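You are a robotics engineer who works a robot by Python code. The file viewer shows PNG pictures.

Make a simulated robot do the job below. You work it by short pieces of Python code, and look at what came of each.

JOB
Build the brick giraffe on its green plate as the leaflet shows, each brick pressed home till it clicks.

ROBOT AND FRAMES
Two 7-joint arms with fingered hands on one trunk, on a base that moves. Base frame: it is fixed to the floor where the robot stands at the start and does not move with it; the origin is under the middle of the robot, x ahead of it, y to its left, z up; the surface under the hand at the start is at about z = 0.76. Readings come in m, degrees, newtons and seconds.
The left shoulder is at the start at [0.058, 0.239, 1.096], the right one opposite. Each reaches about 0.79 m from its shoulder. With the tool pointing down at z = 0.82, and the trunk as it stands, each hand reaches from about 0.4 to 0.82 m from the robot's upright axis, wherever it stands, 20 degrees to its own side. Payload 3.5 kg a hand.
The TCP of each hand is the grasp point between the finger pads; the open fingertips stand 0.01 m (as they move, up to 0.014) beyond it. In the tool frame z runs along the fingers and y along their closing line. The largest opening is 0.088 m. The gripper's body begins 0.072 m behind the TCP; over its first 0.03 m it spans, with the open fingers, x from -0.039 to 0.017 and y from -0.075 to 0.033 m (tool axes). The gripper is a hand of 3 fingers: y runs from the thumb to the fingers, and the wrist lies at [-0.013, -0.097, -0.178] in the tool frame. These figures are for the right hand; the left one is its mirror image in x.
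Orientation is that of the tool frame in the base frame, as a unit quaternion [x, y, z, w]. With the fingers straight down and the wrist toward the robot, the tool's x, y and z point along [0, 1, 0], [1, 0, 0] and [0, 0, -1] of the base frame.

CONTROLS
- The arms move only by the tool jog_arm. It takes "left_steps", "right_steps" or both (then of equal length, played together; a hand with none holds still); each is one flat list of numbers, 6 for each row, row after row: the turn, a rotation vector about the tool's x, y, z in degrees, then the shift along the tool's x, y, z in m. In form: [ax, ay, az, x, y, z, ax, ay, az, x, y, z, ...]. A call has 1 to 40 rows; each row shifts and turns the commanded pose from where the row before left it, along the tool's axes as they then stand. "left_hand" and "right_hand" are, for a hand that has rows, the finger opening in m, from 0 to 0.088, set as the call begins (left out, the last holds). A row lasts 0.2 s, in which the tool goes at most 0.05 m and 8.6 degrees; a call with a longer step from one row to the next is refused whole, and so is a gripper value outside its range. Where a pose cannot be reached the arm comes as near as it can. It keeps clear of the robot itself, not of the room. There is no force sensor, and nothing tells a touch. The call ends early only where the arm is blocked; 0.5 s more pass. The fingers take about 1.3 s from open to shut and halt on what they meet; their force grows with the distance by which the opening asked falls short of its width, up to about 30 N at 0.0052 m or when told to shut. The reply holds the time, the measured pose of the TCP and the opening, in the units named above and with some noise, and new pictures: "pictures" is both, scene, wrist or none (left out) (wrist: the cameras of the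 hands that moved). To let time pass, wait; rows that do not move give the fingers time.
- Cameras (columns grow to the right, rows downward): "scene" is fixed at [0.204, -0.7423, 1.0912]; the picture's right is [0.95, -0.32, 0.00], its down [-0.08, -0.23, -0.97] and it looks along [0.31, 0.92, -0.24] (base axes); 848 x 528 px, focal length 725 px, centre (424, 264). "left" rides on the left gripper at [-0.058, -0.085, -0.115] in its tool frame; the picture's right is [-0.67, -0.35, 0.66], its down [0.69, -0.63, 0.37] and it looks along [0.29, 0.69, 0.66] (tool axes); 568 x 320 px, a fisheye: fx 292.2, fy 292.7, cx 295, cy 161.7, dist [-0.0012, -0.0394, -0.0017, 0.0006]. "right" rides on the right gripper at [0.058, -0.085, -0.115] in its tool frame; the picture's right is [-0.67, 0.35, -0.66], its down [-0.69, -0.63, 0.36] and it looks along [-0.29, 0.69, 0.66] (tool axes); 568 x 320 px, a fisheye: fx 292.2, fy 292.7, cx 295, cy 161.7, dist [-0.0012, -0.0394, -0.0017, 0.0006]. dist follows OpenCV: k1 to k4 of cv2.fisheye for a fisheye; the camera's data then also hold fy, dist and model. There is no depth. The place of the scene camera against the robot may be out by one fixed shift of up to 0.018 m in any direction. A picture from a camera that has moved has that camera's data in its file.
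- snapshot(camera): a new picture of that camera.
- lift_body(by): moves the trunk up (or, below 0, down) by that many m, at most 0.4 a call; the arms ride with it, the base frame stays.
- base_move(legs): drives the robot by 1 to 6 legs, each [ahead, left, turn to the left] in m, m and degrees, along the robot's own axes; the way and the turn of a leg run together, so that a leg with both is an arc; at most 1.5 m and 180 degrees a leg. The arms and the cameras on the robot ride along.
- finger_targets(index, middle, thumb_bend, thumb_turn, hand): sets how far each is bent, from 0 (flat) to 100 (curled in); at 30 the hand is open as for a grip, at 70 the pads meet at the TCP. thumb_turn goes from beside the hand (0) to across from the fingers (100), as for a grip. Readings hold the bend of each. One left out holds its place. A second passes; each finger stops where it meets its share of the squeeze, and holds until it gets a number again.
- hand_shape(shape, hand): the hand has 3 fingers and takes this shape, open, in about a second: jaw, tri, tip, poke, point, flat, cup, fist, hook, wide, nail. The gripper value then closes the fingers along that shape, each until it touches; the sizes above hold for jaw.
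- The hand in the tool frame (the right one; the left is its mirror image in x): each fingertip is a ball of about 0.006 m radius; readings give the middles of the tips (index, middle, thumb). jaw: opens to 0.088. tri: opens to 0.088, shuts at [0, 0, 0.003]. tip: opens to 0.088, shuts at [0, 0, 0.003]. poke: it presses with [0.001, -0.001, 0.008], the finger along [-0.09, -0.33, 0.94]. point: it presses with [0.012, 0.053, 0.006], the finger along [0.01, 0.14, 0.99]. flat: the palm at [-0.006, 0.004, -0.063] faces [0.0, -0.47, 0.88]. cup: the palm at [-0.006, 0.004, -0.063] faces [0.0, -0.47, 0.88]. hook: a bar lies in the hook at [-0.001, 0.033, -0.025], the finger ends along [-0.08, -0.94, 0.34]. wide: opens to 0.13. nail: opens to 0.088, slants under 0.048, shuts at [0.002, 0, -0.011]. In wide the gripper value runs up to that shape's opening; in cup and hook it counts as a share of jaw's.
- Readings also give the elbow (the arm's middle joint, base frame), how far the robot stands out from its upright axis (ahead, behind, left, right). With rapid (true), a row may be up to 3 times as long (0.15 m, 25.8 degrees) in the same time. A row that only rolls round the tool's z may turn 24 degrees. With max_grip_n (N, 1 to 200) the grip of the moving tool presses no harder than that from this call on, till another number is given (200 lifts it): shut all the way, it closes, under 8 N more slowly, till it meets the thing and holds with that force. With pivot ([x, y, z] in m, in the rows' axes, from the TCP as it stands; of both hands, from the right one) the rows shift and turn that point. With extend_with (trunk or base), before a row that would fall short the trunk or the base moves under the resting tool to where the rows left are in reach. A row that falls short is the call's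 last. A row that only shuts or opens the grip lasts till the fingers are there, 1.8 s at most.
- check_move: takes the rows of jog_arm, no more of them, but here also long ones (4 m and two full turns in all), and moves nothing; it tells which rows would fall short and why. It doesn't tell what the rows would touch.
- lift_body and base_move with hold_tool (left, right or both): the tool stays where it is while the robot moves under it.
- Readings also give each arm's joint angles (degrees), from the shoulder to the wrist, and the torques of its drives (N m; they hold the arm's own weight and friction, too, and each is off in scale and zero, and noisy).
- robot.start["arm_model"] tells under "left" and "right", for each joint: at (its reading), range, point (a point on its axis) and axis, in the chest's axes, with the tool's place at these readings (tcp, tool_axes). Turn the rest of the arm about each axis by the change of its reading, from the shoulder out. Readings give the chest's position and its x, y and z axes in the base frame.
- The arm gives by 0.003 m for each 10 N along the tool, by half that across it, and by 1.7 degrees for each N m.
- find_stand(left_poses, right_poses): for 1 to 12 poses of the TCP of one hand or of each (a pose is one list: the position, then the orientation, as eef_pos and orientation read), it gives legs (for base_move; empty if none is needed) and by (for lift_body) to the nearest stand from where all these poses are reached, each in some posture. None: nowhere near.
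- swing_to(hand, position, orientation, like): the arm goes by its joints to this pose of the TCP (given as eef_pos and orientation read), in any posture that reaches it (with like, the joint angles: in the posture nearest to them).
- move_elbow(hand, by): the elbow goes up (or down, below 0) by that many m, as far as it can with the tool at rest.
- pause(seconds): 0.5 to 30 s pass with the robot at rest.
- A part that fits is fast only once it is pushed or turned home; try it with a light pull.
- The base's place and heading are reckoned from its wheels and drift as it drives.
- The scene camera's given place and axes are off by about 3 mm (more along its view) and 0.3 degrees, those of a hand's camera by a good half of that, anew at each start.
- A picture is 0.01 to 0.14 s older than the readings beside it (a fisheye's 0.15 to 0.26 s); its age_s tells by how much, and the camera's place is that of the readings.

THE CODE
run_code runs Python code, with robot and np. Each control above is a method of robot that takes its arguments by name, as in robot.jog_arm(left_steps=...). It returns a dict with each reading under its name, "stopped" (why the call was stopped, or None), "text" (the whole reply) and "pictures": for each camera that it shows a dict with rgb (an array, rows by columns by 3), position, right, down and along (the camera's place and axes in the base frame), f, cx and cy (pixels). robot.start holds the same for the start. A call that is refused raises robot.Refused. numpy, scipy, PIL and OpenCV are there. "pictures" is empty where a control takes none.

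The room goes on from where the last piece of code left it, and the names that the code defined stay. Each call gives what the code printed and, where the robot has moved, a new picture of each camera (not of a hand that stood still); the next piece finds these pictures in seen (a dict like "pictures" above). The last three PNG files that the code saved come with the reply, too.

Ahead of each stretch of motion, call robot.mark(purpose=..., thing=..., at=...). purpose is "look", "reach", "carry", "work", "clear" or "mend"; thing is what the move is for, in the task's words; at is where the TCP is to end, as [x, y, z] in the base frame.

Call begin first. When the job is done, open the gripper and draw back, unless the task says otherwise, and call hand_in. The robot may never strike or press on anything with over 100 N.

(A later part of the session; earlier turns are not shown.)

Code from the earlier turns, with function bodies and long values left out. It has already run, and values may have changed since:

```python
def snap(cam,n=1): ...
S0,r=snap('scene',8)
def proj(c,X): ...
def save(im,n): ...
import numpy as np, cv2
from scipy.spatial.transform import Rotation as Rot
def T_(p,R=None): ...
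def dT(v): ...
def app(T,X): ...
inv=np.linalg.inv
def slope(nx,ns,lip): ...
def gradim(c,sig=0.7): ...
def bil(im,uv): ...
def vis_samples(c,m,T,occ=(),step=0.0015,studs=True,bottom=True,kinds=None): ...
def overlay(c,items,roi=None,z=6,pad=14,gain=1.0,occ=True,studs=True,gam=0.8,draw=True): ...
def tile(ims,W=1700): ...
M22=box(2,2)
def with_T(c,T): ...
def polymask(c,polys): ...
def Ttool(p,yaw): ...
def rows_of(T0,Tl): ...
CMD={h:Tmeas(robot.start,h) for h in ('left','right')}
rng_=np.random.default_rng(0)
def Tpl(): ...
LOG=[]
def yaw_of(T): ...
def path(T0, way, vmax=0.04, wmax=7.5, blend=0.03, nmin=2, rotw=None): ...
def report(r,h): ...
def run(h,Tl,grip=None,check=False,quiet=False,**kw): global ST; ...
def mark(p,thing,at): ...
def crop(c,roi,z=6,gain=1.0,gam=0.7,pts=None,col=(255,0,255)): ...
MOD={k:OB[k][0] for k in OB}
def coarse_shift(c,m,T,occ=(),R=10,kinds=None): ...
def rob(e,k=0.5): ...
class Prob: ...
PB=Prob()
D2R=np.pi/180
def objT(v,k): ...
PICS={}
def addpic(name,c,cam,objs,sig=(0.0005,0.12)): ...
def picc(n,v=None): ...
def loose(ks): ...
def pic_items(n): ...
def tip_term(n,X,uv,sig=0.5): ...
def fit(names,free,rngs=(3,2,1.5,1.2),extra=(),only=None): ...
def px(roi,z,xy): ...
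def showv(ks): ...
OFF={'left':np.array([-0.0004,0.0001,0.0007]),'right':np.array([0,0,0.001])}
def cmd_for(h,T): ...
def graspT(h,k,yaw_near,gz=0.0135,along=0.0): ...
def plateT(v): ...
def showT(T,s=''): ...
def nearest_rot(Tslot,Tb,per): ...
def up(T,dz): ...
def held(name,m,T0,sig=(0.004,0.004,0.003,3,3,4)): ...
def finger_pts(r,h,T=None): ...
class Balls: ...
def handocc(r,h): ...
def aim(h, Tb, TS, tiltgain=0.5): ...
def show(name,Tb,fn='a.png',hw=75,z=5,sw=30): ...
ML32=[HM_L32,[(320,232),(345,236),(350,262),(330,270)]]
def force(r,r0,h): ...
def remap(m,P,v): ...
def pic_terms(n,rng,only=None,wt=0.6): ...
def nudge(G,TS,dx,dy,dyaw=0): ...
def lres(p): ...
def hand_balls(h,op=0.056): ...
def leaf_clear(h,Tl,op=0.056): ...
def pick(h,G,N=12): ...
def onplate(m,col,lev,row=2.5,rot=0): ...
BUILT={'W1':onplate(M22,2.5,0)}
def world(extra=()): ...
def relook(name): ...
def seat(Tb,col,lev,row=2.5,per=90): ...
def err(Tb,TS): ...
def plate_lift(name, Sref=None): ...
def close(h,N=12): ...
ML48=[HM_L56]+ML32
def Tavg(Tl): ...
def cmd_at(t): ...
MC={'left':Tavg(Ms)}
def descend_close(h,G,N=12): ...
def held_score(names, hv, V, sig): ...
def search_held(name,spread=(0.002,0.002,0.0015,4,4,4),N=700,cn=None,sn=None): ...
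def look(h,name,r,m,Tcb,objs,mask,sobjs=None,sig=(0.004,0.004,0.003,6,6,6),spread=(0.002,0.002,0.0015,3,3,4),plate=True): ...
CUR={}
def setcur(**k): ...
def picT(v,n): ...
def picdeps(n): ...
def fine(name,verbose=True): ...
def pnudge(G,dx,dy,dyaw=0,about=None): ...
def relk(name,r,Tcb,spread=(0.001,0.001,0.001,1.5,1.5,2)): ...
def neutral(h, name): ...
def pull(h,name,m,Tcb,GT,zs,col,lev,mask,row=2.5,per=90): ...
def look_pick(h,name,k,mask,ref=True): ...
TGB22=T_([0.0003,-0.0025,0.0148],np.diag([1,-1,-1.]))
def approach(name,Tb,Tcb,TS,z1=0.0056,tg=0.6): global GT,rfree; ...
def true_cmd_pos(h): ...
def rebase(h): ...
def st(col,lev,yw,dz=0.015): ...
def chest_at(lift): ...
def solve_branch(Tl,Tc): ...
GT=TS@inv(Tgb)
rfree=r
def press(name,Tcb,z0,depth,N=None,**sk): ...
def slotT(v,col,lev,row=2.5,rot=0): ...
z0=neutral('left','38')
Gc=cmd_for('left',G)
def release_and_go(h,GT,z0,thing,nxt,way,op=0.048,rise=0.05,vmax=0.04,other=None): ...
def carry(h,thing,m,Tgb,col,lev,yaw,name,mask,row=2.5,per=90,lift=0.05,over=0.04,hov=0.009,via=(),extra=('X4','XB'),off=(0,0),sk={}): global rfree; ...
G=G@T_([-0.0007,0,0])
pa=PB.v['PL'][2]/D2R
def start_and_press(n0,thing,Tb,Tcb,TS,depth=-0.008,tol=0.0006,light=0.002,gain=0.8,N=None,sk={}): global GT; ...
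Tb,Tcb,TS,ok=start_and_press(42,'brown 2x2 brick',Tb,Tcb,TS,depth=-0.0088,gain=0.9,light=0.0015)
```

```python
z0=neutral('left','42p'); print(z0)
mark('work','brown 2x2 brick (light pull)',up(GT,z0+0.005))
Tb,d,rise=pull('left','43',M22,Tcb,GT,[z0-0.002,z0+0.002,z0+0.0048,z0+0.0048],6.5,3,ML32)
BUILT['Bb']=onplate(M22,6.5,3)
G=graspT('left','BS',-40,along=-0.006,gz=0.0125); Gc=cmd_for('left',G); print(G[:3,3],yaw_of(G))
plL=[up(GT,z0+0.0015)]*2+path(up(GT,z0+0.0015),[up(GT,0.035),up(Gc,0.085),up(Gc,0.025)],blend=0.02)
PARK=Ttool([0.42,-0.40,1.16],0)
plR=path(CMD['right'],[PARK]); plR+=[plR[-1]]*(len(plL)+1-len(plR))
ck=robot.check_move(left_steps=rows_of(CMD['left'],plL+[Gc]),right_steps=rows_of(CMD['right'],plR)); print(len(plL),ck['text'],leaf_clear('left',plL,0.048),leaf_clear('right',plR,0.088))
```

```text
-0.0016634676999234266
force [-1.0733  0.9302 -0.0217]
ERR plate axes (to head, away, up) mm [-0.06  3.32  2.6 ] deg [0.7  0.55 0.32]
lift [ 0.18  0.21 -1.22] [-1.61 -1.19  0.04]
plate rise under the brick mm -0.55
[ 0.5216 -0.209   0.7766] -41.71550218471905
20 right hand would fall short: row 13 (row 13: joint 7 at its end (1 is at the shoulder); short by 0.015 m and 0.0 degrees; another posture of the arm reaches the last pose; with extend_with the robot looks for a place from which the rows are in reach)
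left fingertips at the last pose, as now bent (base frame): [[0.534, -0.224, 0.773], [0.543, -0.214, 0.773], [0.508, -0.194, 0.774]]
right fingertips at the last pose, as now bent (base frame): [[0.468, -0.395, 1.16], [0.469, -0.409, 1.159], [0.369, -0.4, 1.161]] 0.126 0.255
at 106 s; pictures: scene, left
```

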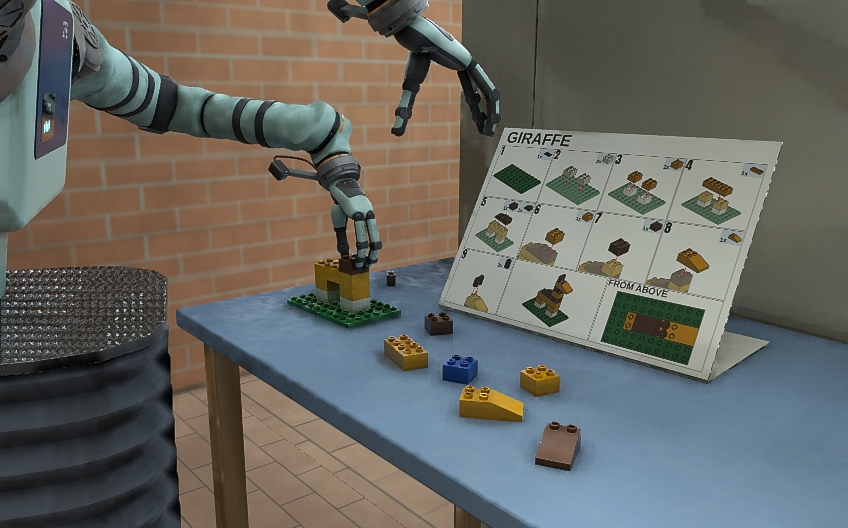

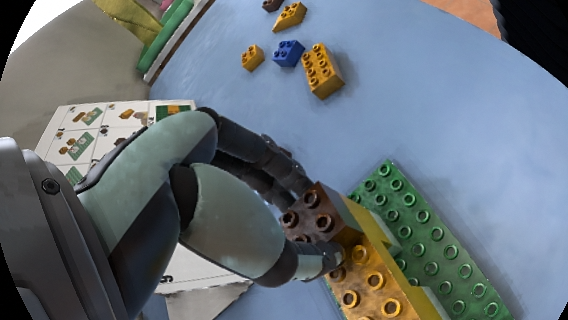

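```python
save(tile([crop(PICS['S42p']['c'],(280,240,410,335),6),crop(PICS['S43']['c'],(280,240,410,335),6),crop(PICS['C42p']['c'],(270,150,465,320),4),crop(PICS['C43']['c'],(270,150,465,320),4)],1600),'a.png')
```

```text
at 106 s; pictures: a.png
```

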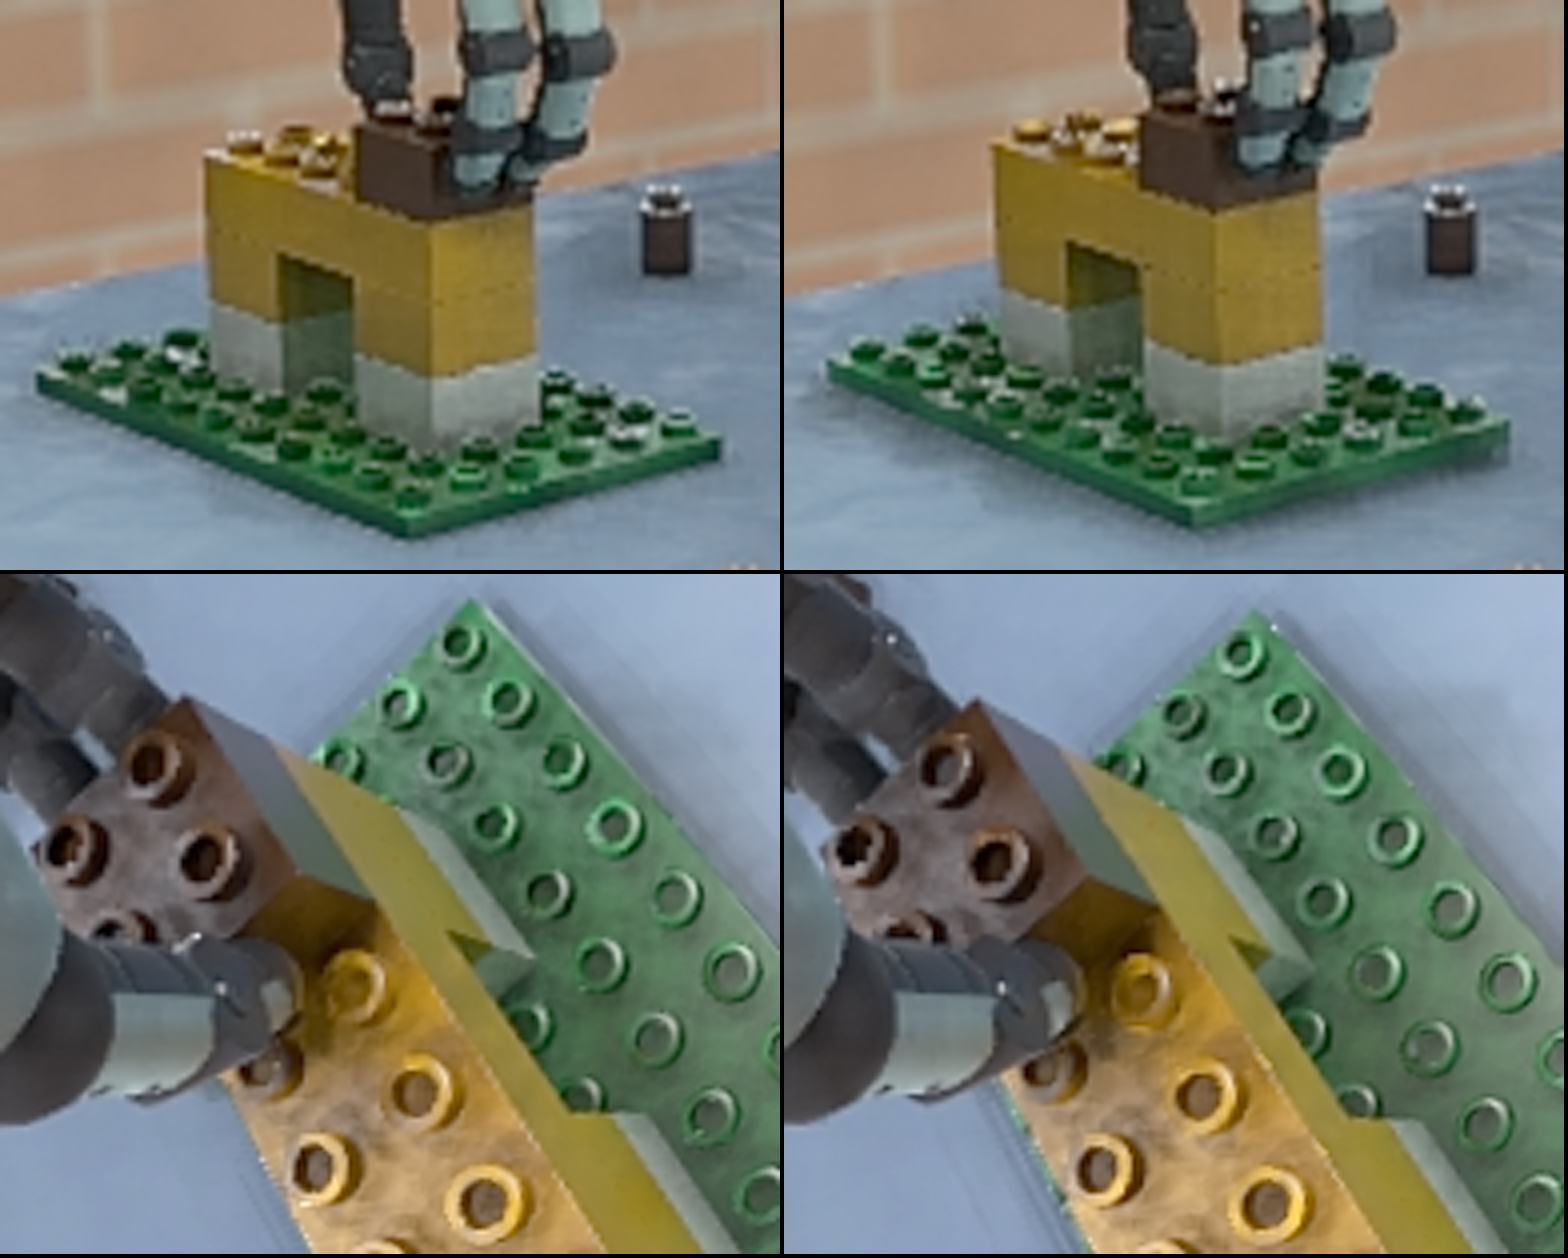

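```python
PARK=Ttool([0.45,-0.38,1.16],-20)
A=up(GT,z0+0.001)
plL=[A]*2+path(A,[up(GT,0.035),up(Gc,0.085),up(Gc,0.025)],blend=0.02); plL+=[plL[-1]]
plR=path(CMD['right'],[PARK]); plR+=[plR[-1]]*(len(plL)-len(plR))
ck=robot.check_move(left_steps=rows_of(CMD['left'],plL+[Gc]),right_steps=rows_of(CMD['right'],plR+[PARK])); print(len(plL),ck['text'])
if 'short' not in ck['text']:
    mark('clear','brown 2x2 brick',up(GT,0.035)); run('left',[A],quiet=True)
    mark('reach','brown slope brick',Gc)
    r=robot.jog_arm(left_steps=rows_of(CMD['left'],plL),right_steps=rows_of(CMD['right'],plR),left_hand=0.048); ST=r; CMD['left']=plL[-1]; CMD['right']=plR[-1]; LOG.append(('left',CMD['left'].copy(),r))
    report(r,'left'); report(r,'right')
    C,_=snap('left',5); S44,_=snap('scene',2); C['mask']=polymask(C,ML48); addpic('C44',C,'left',loose(['BS']),sig=(0.0012,0.12))
    save(tile([overlay(picc('C44'),pic_items('C44'),roi=(260,150,420,310),z=5),crop(C,(260,150,420,310),5),crop(S0,(525,410,595,480),10)]),'a.png')
```

```text
21 every row is in reach
left fingertips at the last pose, as now bent (base frame): [[0.534, -0.224, 0.773], [0.543, -0.214, 0.773], [0.508, -0.195, 0.774]]
right fingertips at the last pose, as now bent (base frame): [[0.497, -0.392, 1.16], [0.493, -0.406, 1.159], [0.402, -0.363, 1.161]]
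left t=112.5 stopped=None pos=[ 0.5253 -0.2094  0.8022] yaw=-41.48 tilt=[0.06 0.15] meas-cmd=[ 3.5 -0.7  2.4]mm grip=0.0497
   q [83.5, -2.4, -76.4, 51.6, 64.6, -56.4, 55.0] elbow [0.3414, 0.1196, 1.0439] tq [12.99, 1.92, 4.85, 1.45, -0.1, 0.26, -0.01]
right t=112.5 stopped=None pos=[ 0.4484 -0.3811  1.1617] yaw=-20.11 tilt=[0.03 0.16] meas-cmd=[-1.6 -1.1  1.7]mm grip=0.0877
   q [148.3, 105.5, -114.3, 117.5, -123.1, 97.8, -152.2] elbow [0.1178, -0.5089, 1.2731] tq [6.48, -5.98, 5.89, -3.34, -0.15, -0.24, 0.06]
at 112 s; pictures: scene, right, left, a.png
```

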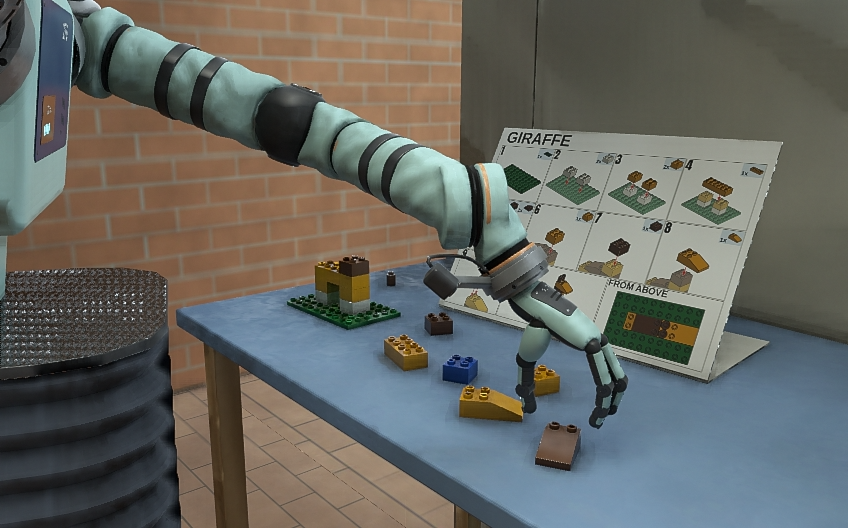

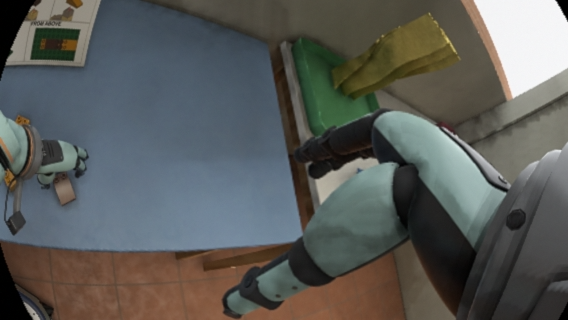

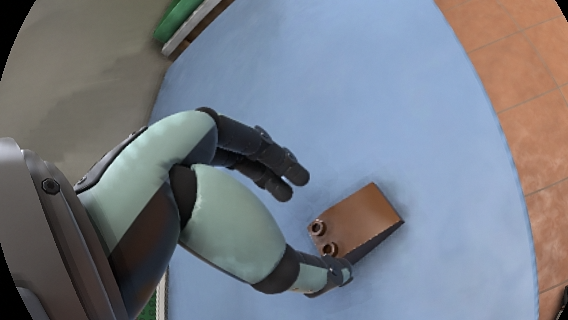

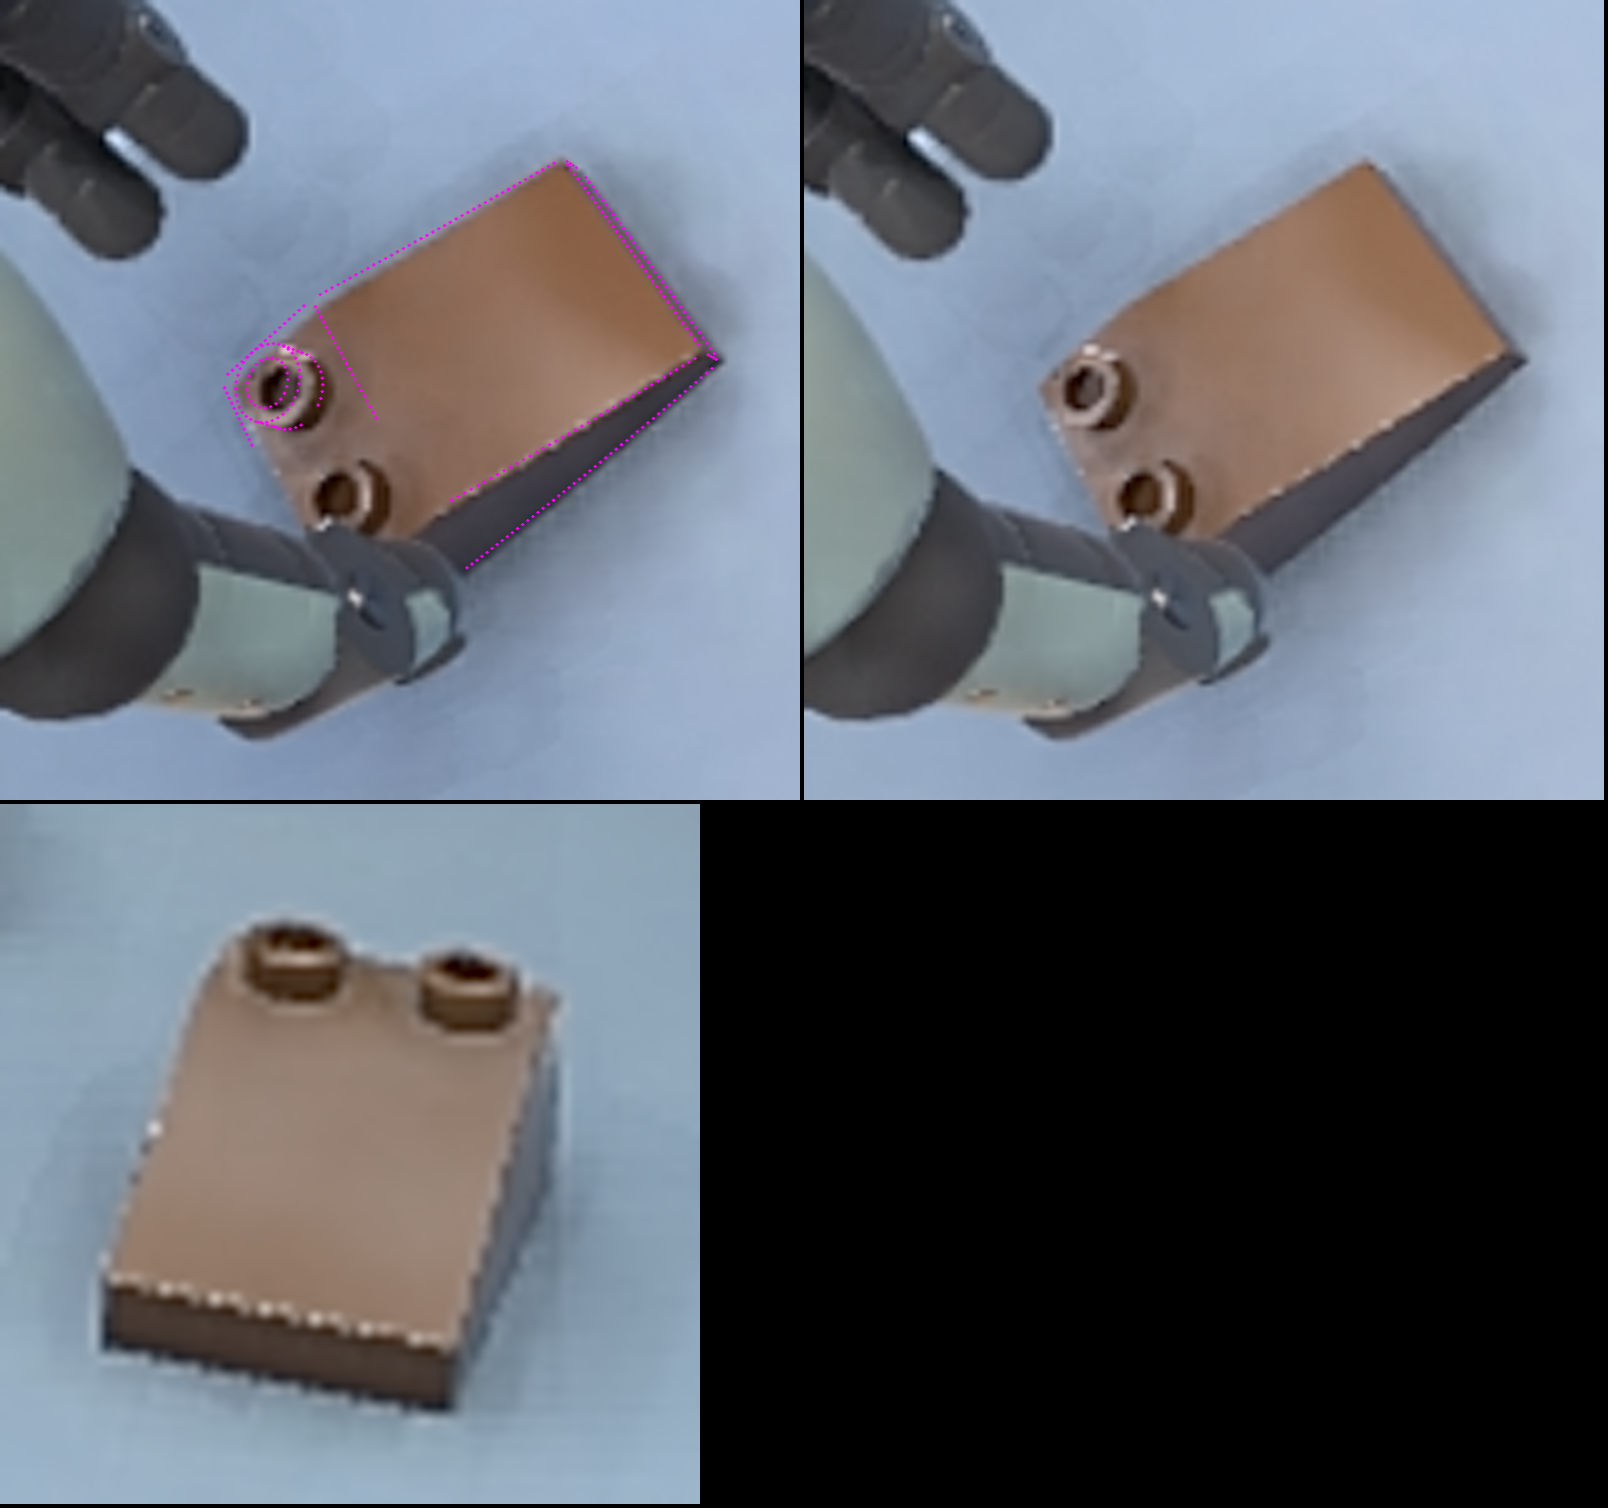

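```python
MBS=slope(3,1,0.0062); MBS.edges=[e for e in MBS.edges if not (abs(e[0][0]+0.008)<1e-6 and abs(e[1][0]+0.008)<1e-6)]; MOD['BS']=MBS
PICS['C44']['objs']=loose(['BS']); S44['mask']=S0['mask']; so=loose(['BS','YS','XB','X4']); so['F']=handocc(r,'left'); addpic('S44',S44,'scene',so)
PB.add('BS',PB.v['BS'],[0.002,0.002,3*D2R])
fit(['S44'],['BS'],(2,1.5,1.2),only=['BS']); showv(['BS'])
fit(['C44'],['pC44'],(3,2,2,1.5)); fit(['C44','S44'],['BS','pC44'],(1.5,1.2,1.2),only=['BS']); showv(['BS','pC44'])
Tg=picT(PB.v,'C44')@inv(MC['left']); dcmd=Tg[:3,3]-CMD['left'][:3,3]; print('true-cmd',dcmd*1000); showT(inv(Tg)@objT(PB.v,'BS'),'brick in tool')
so=world(); addpic('S44b',S44,'scene',so); PB.add('PL',PB.v['PL'],[0.002,0.002,1.5*D2R]); fit(['S44b'],['PL'],(3,2,1.5,1.2)); showv(['PL'])
save(tile([overlay(picc('C44'),pic_items('C44'),roi=(260,150,420,310),z=5),overlay(picc('S44'),pic_items('S44'),roi=(505,370,625,480),z=7,studs=False),overlay(picc('S44b'),pic_items('S44b'),roi=(280,245,410,335),z=7,studs=False)]),'a.png')
G=graspT('left','BS',-40,along=-0.0045,gz=0.012); TGBS=inv(G)@objT(PB.v,'BS'); TGBS[:3,3]+=[-0.0007,-0.002,0.0]; showT(TGBS)
TS=seat(Ttool([0,0,0],-156)@TGBS,4,3,2.5,180); GTp=TS@inv(TGBS); print(GTp[:3,3],yaw_of(GTp)); showT(inv(plateT(PB.v))@TS)
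pl=path(cmd_for('left',G),[up(G,0.06),up(GTp,0.034),up(GTp,0.012)]); run('left',[cmd_for('left',G)]+pl+[up(GTp,-0.012)],check=True)
```

```text
BS [ 0.5183 -0.2128] -131.32
BS [ 0.5183 -0.2128] -130.94
pC44 [-0.79 -0.4  -0.19] [ 0.01 -0.02  0.01]
true-cmd [2.9678 1.0166 0.5168]
brick in tool [-8.23 -1.34 39.2 ] [  1.08 179.83  -0.29]
PL [0.4275 0.2835] -66.97
 [-4.2 -2.  15. ] [  0. 180.   0.]
[0.4242 0.2862 0.8392] -156.96923818940923
 [-7.94  0.   63.12] [  -0.   -0. -180.]
23 rows: every row is in reach
left fingertips at the last pose, as now bent (base frame): [[0.396, 0.278, 0.825], [0.401, 0.265, 0.826], [0.454, 0.297, 0.826]]
at 112 s; pictures: scene, a.png
```

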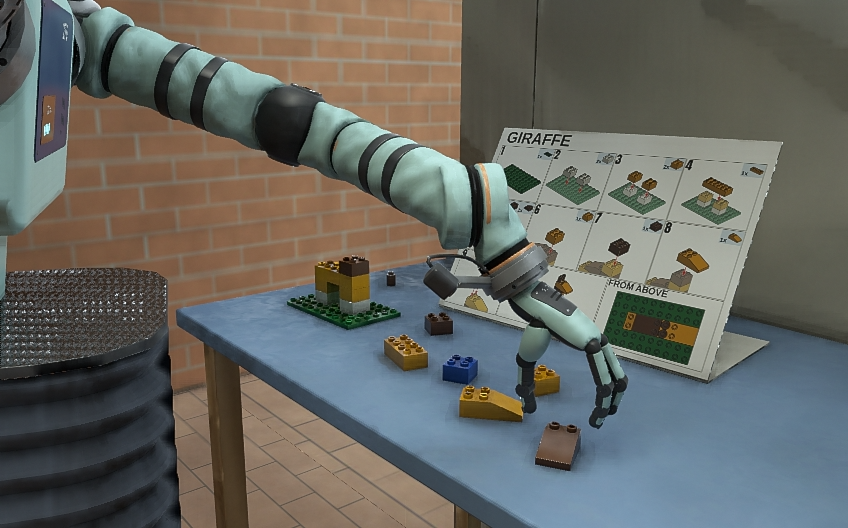

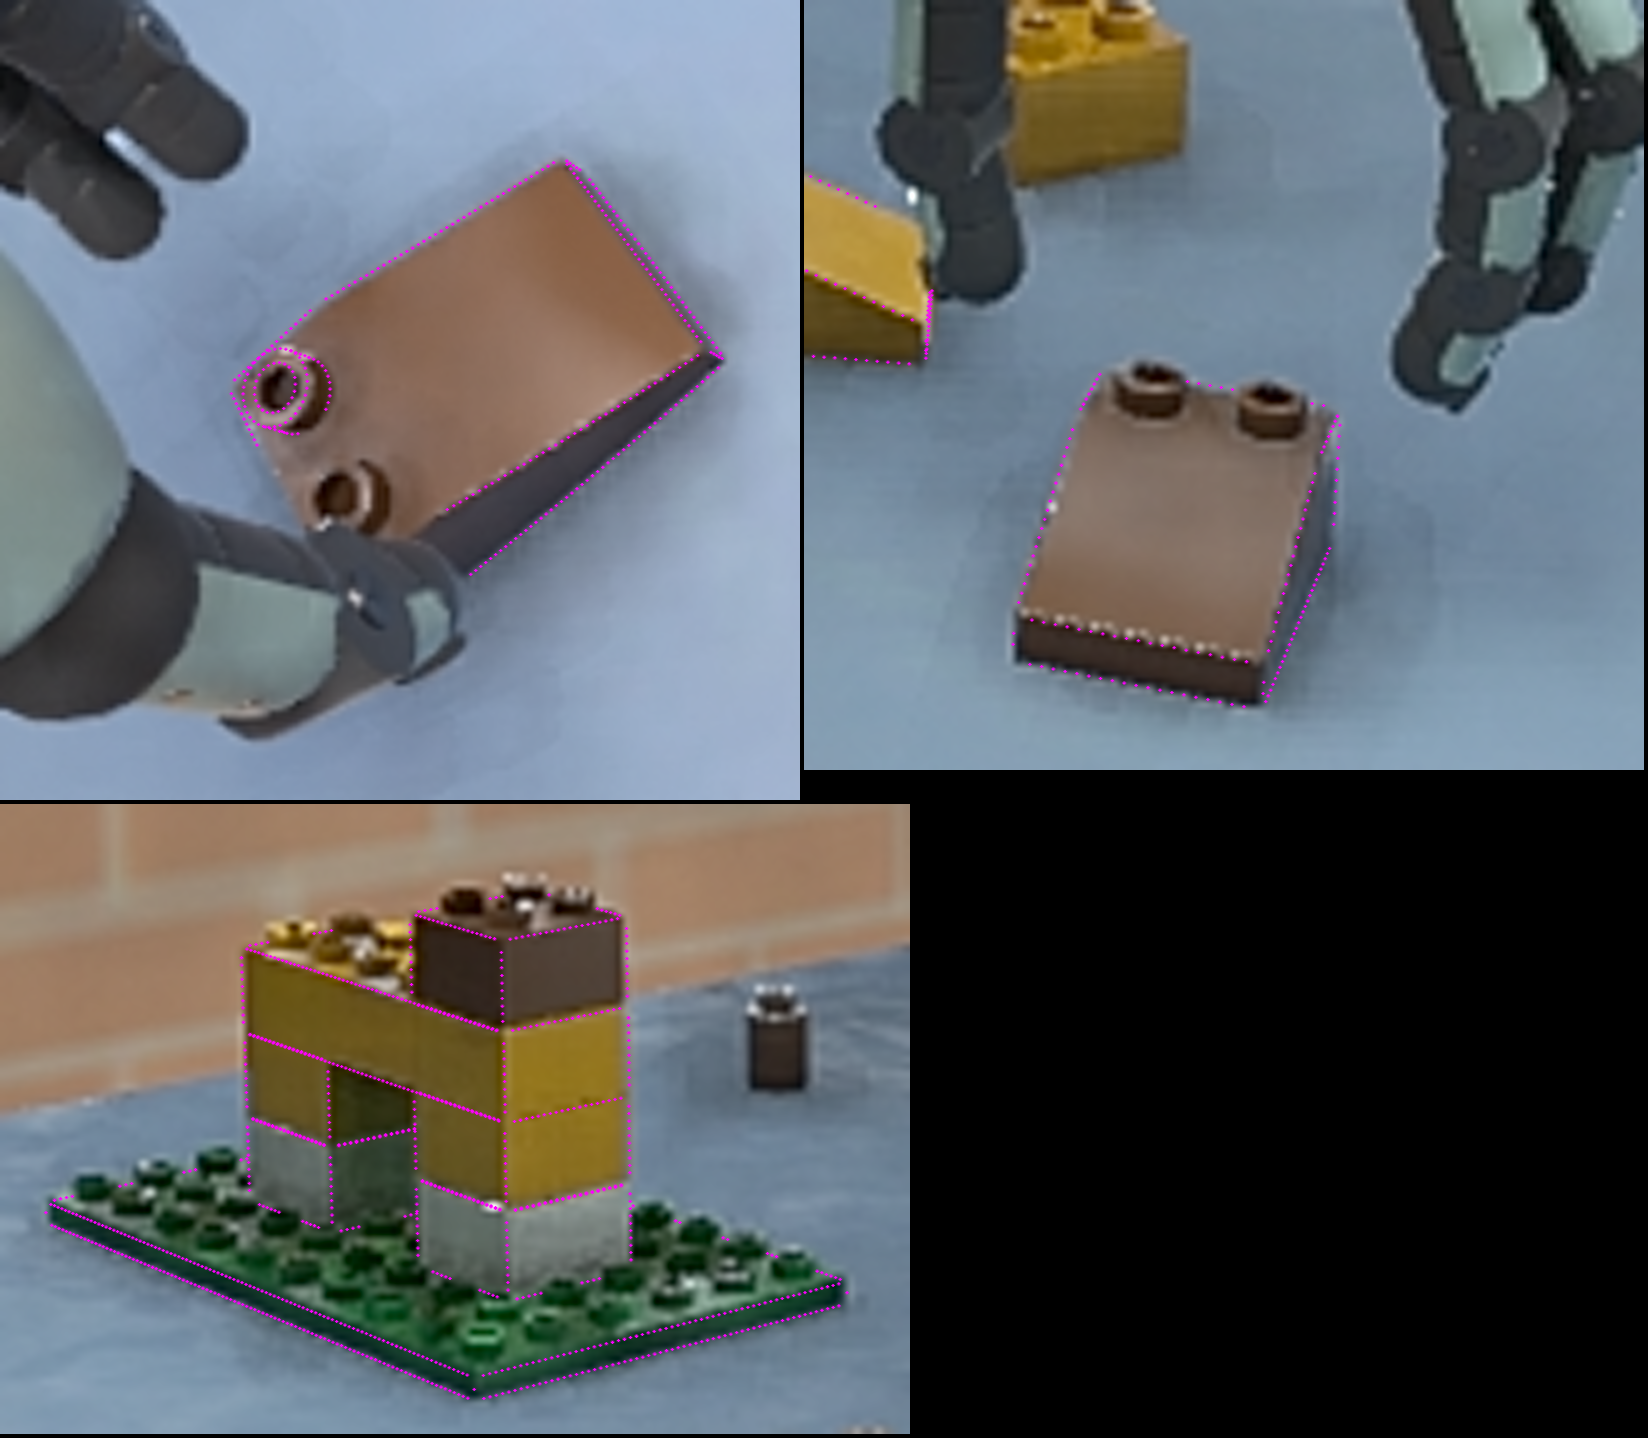

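```python
OFF0=OFF['left'].copy(); OFF['left']=np.array([0.0022,0.0005,0.0012])
r=descend_close('left',G); OFF['left']=OFF0
Tb,Tcb,TS=carry('left','brown slope brick',MBS,TGBS,4,3,-156,'45',ML32,per=180,lift=0.06,over=0.04,hov=0.010,via=[Ttool([0.452,0.14,0.884],-128)],extra=(),off=(-0.0042,0),sk=dict(hw=90,z=4,sw=40))
```

```text
left t=115.3 stopped=None pos=[ 0.5208 -0.2109  0.7772] yaw=-40.97 tilt=[0.11 0.3 ] meas-cmd=[ 2.4 -0.3  2.3]mm grip=0.0255
   q [85.7, -4.5, -85.9, 47.1, 67.6, -49.0, 57.0] elbow [0.3341, 0.108, 1.0514] tq [13.11, 2.13, 4.43, 0.77, -0.08, 0.2, 0.05]
[[-0.0048, 0.0167, 0.0039], [0.0098, 0.0184, 0.0025], [0.0004, -0.022, 0.001]]
leaflet clearance 0.117
left t=120.4 stopped=None pos=[0.4225 0.2894 0.8525] yaw=-156.49 tilt=[-0.1   0.06] meas-cmd=[-0.  -0.7  3.3]mm grip=0.026
   q [66.5, 66.6, -67.1, 89.6, 155.2, -118.5, -81.2] elbow [0.2763, 0.4591, 1.0991] tq [11.48, 7.46, 5.98, 0.67, 0.34, 0.03, 0.02]
[[-0.0042, 0.0168, 0.0029], [0.0094, 0.0174, 0.004], [-0.0023, -0.0223, 0.0023]]
edge score 4.37 -> 5.78
pC45 [-0.07 -0.4   0.65] [ 0.02 -0.01  0.  ]
PL [0.4276 0.284 ] -67.0
ray [-0.16] ss [0.18 0.49] sd [0.73 0.71 0.29]
ERR plate axes (to head, away, up) mm [-1.79 -0.39 12.45] deg [-1.21 -0.23  3.04]
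at 120 s; pictures: scene, left, a.png
```

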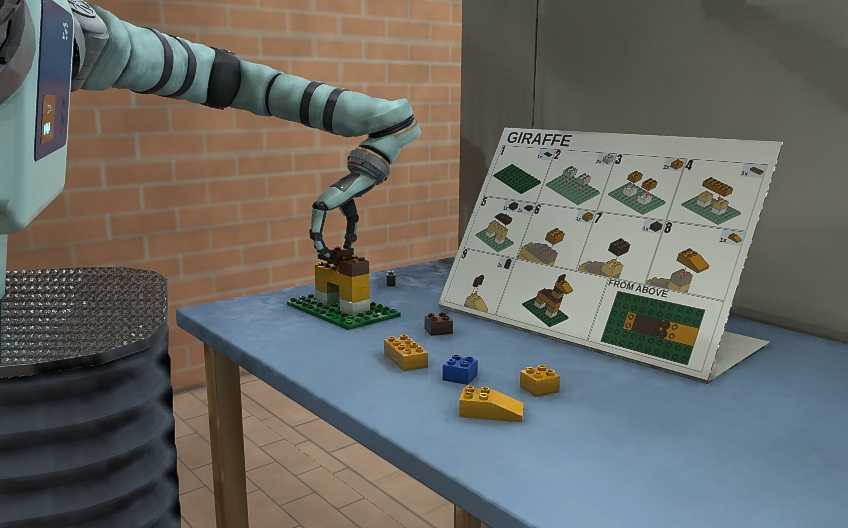

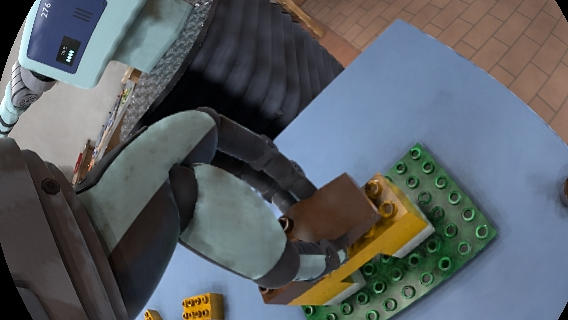

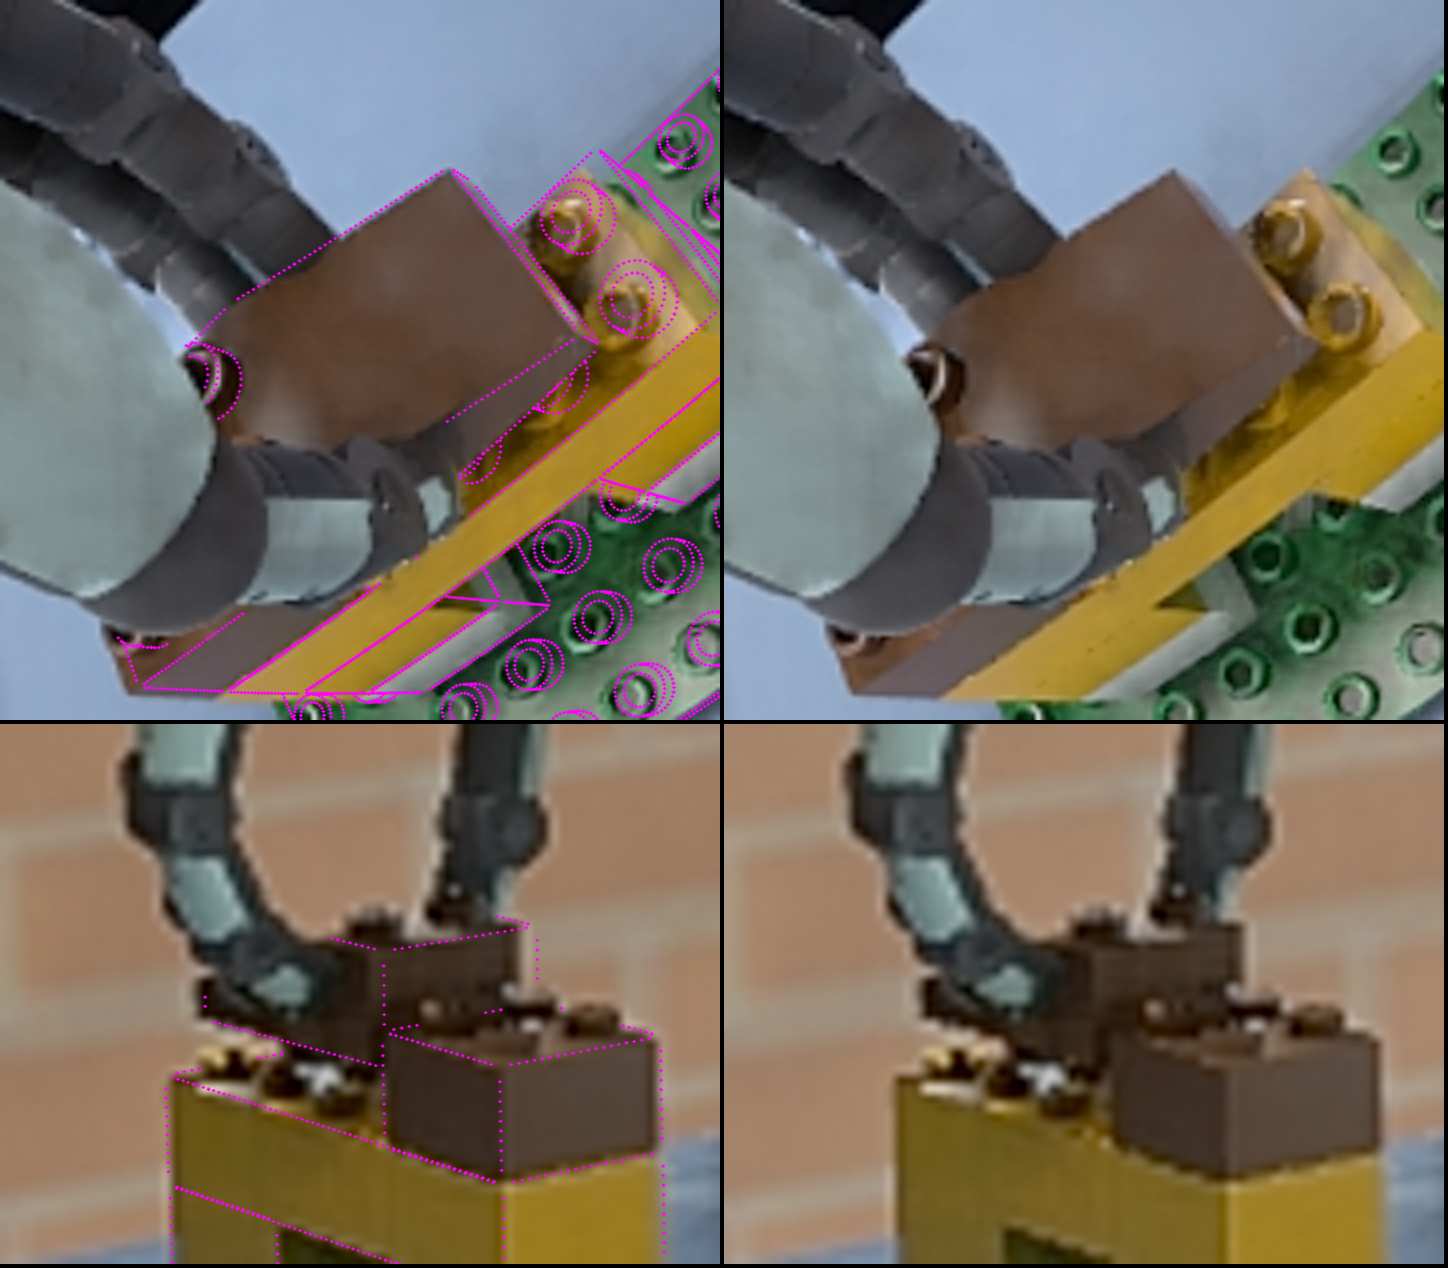

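```python
def search_cam(n,only,spread=(0.003,0.25),N=400):
    c=picc(n); its=pic_items(n); X=[];X2=[];W=[]
    for (k,(m,f,d)),(m_,T) in zip(PICS[n]['objs'].items(),its):
        if k not in only or np.linalg.norm(T[:3,3]-c['position'])>0.33: continue
        P,Tn,K=vis_samples(c,m,T,its,step=0.0025,kinds=(0,1,2,3))
        if len(P): P=remap(m,P,PB.v); X.append(app(T,P)); X2.append(app(T,P+Tn*1e-4)); W.append(np.where(K>=2,0.7,1))
    X=np.concatenate(X); X2=np.concatenate(X2); W=np.concatenate(W); base=PICS[n]['T']@dT(PB.v['m'+PICS[n]['cam']]); cb=with_T(c,base)
    Y=app(inv(base),X); Y2=app(inv(base),X2)
    def sc(V,sig):
        R=Rot.from_rotvec(V[:,3:]).as_matrix()
        f=lambda Y:proj(cb,app(base,np.einsum('nji,npj->npi',R,Y[None]-V[:,None,:3])))
        uv=f(Y); t=f(Y2)-uv; t/=np.linalg.norm(t,axis=-1,keepdims=True)+1e-12; gx,gy=gradim(c,sig)
        return (np.sqrt(np.linalg.norm(-bil(gx,uv)*t[...,1:2]+bil(gy,uv)*t[...,0:1],axis=-1))*W).sum(1)/W.sum()
    sp=np.array([spread[0]]*2+[spread[0]*0.6]+[spread[1]*D2R]*3); V=PB.v['p'+n]+rng_.normal(size=(N*2,6))*sp; V[0]=PB.v['p'+n]
    for it,(f,sg) in enumerate([(0.3,1.0),(0.15,1.0),(0.07,0.7)]):
        s=sc(V,sg); top=V[np.argsort(-s)[:max(3,16>>it)]]; V=np.vstack([top,top[rng_.integers(len(top),size=N)]+rng_.normal(size=(N,6))*sp*f])
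    s=sc(V,0.7); print('cam score',round(sc(PB.v['p'+n][None],0.7)[0],2),'->',round(s.max(),2)); PB.v['p'+n]=V[s.argmax()].copy()
def refit(name,Tcb,spread):
    o=PICS['C'+name]['objs']; o['H']=PICS['S'+name]['objs']['H']; ks=[k for k in o if k!='H']; T0=o['H'][1](PB.v)@inv(dT(PB.v['h'+name]))
    search_cam('C'+name,ks); PB.add('PL',PB.v['PL'],[0.002,0.002,1*D2R])
    fit(['C'+name,'S'+name],['pC'+name,'PL'],(2,1.5,1.2),only=ks)
    D=inv(T0)@picT(PB.v,'C'+name)@Tcb; PB.v['h'+name]=np.r_[D[:3,3],Rot.from_matrix(D[:3,:3]).as_rotvec()]; PB.mean['h'+name]=PB.v['h'+name].copy()
    search_held(name,spread)
    fit(['C'+name,'S'+name],['pC'+name,'h'+name,'PL'],(1.5,1.2,1.2)); showv(['pC'+name,'PL'])
def look(h,name,r,m,Tcb,objs,mask,sobjs=None,sig=(0.004,0.004,0.003,6,6,6),spread=(0.002,0.002,0.0015,3,3,4)):
    C,_=snap(h,5); S,_=snap('scene',2); C['mask']=polymask(C,mask); S['mask']=S0['mask']
    o=dict(objs); addpic('C'+name,C,h,o,sig=(0.0012,0.15)); T0=picT(PB.v,'C'+name)@Tcb
    o['H']=held('h'+name,m,T0,sig)
    so=dict(sobjs or {}); so['H']=o['H']; so['F']=handocc(r,h); addpic('S'+name,S,'scene',so)
    PB.add('PL',PB.v['PL'],[0.0015,0.0015,1*D2R]); fit(['S'+name],['PL'],(2,1.5),only=[k for k in o if k!='H'])
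    refit(name,Tcb,spread)
refit('45',Tcb,(0.0015,0.0015,0.0015,2,2,2)); Tb,Tcb=fine('45'); TS=seat(Tb,4,3,2.5,180); err(Tb,TS); show('45',Tb,hw=90,z=4,sw=40)
```

```text
cam score 3.22 -> 4.26
edge score 5.91 -> 6.02
pC45 [ 0.94 -1.88  1.03] [0.04 0.02 0.02]
PL [0.4275 0.2823] -67.01
ray [-0.03] ss [0.68 0.95] sd [0.72 0.69 0.26]
ERR plate axes (to head, away, up) mm [-5.57 -0.09 12.34] deg [1.49 1.87 2.14]
at 120 s; pictures: a.png
```

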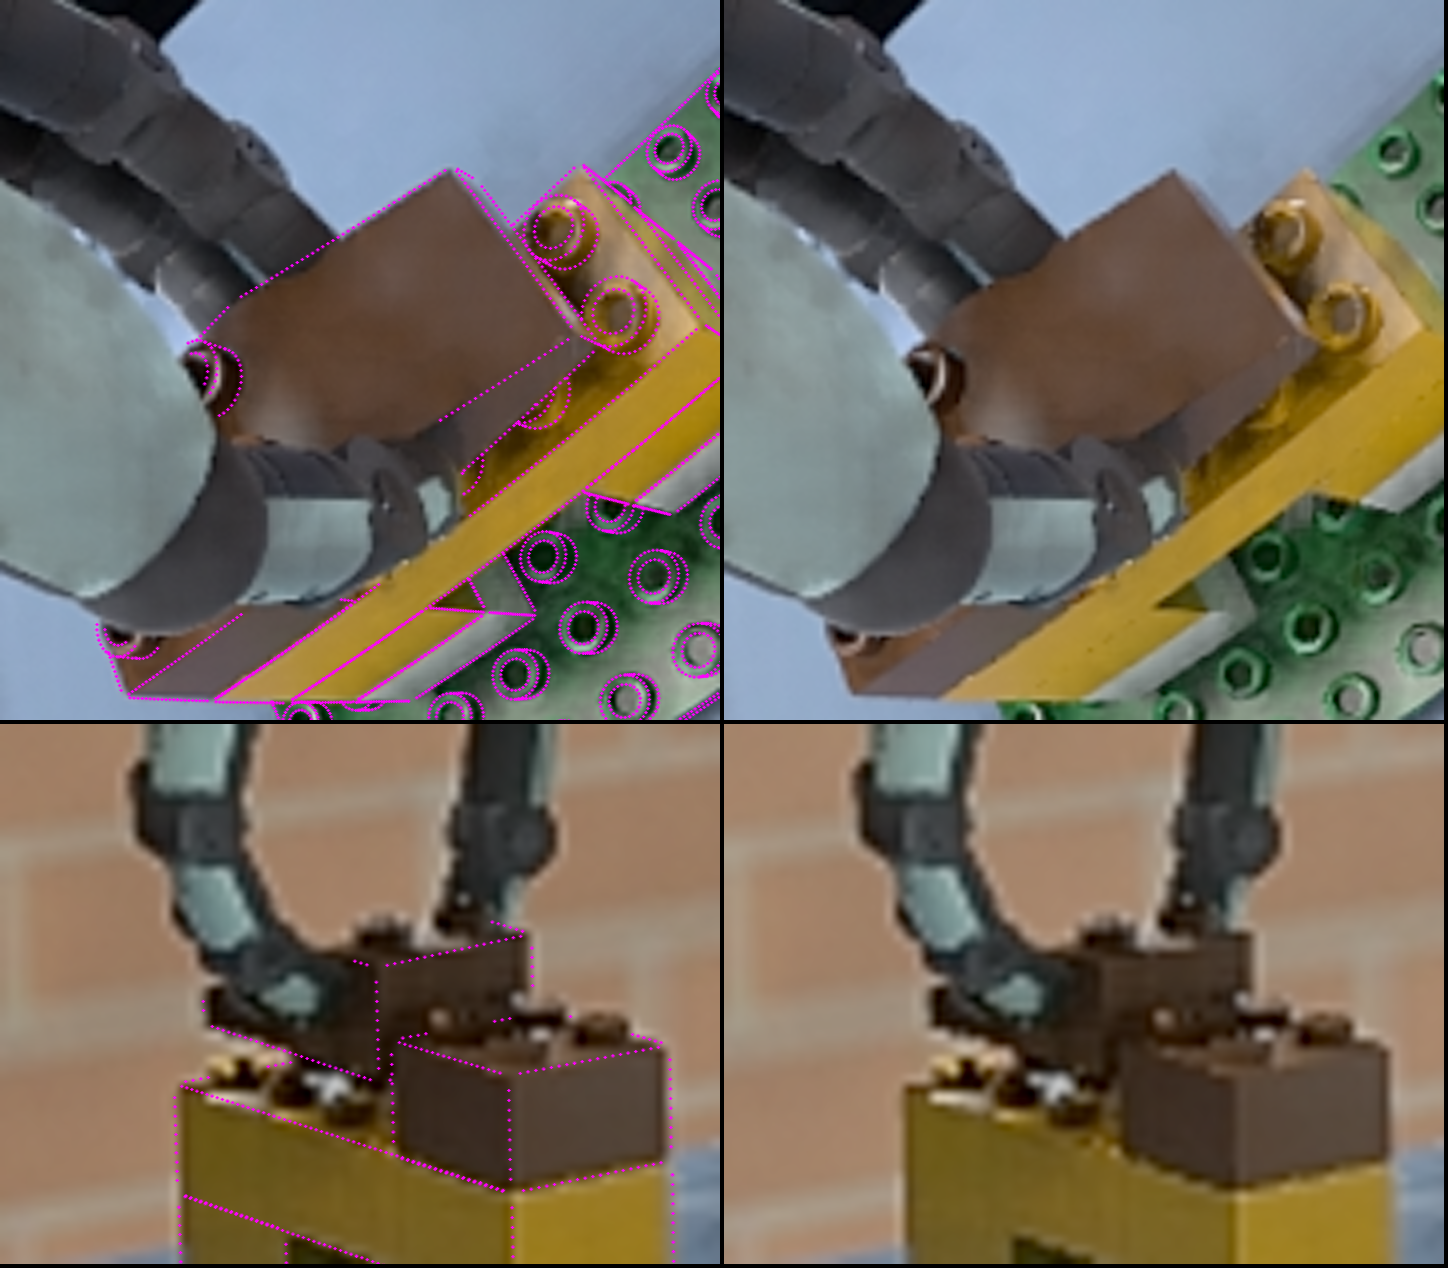

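```python
def approach(name,Tb,Tcb,TS,z1=0.006,tg=0.6,off=(0,0),sk={}):
    global GT,rfree
    h=CUR['h']; z=(inv(TS)@Tb)[2,3]; GT=T_(plateT(PB.v)[:3,:3]@[off[0],off[1],0])@aim(h,Tb,TS,tg); A=up(CMD[h],-z)
    r=run(h,[up(Tavg([GT,A]),z1+(z-z1)*0.66),up(GT,z1+(z-z1)*0.33),up(GT,z1),up(GT,z1)],quiet=True); rfree=r; print(r[h+'_fingertips'])
    Tb,Tcb,TS,d,w=relk(name,r,Tcb); show(name,Tb,**sk); return Tb,Tcb,TS
SK=dict(hw=90,z=4,sw=40)
Tb,Tcb,TS=approach('46',Tb,Tcb,TS,z1=0.0068,tg=0.7,off=(-0.001,0),sk=SK)
```

```text
[[-0.0042, 0.0168, 0.0029], [0.0094, 0.0174, 0.004], [-0.0011, -0.0222, 0.0026]]
cam score 2.83 -> 4.37
edge score 4.93 -> 5.37
pC46 [ 0.4  -2.12 -0.25] [ 0.06 -0.04  0.06]
PL [0.4278 0.2829] -67.11
ray [-0.31] ss [0.51 0.71] sd [0.73 0.69 0.27]
ERR plate axes (to head, away, up) mm [ 0.51 -0.2   6.91] deg [ 0.42  0.29 -0.73]
at 121 s; pictures: scene, left, a.png
```

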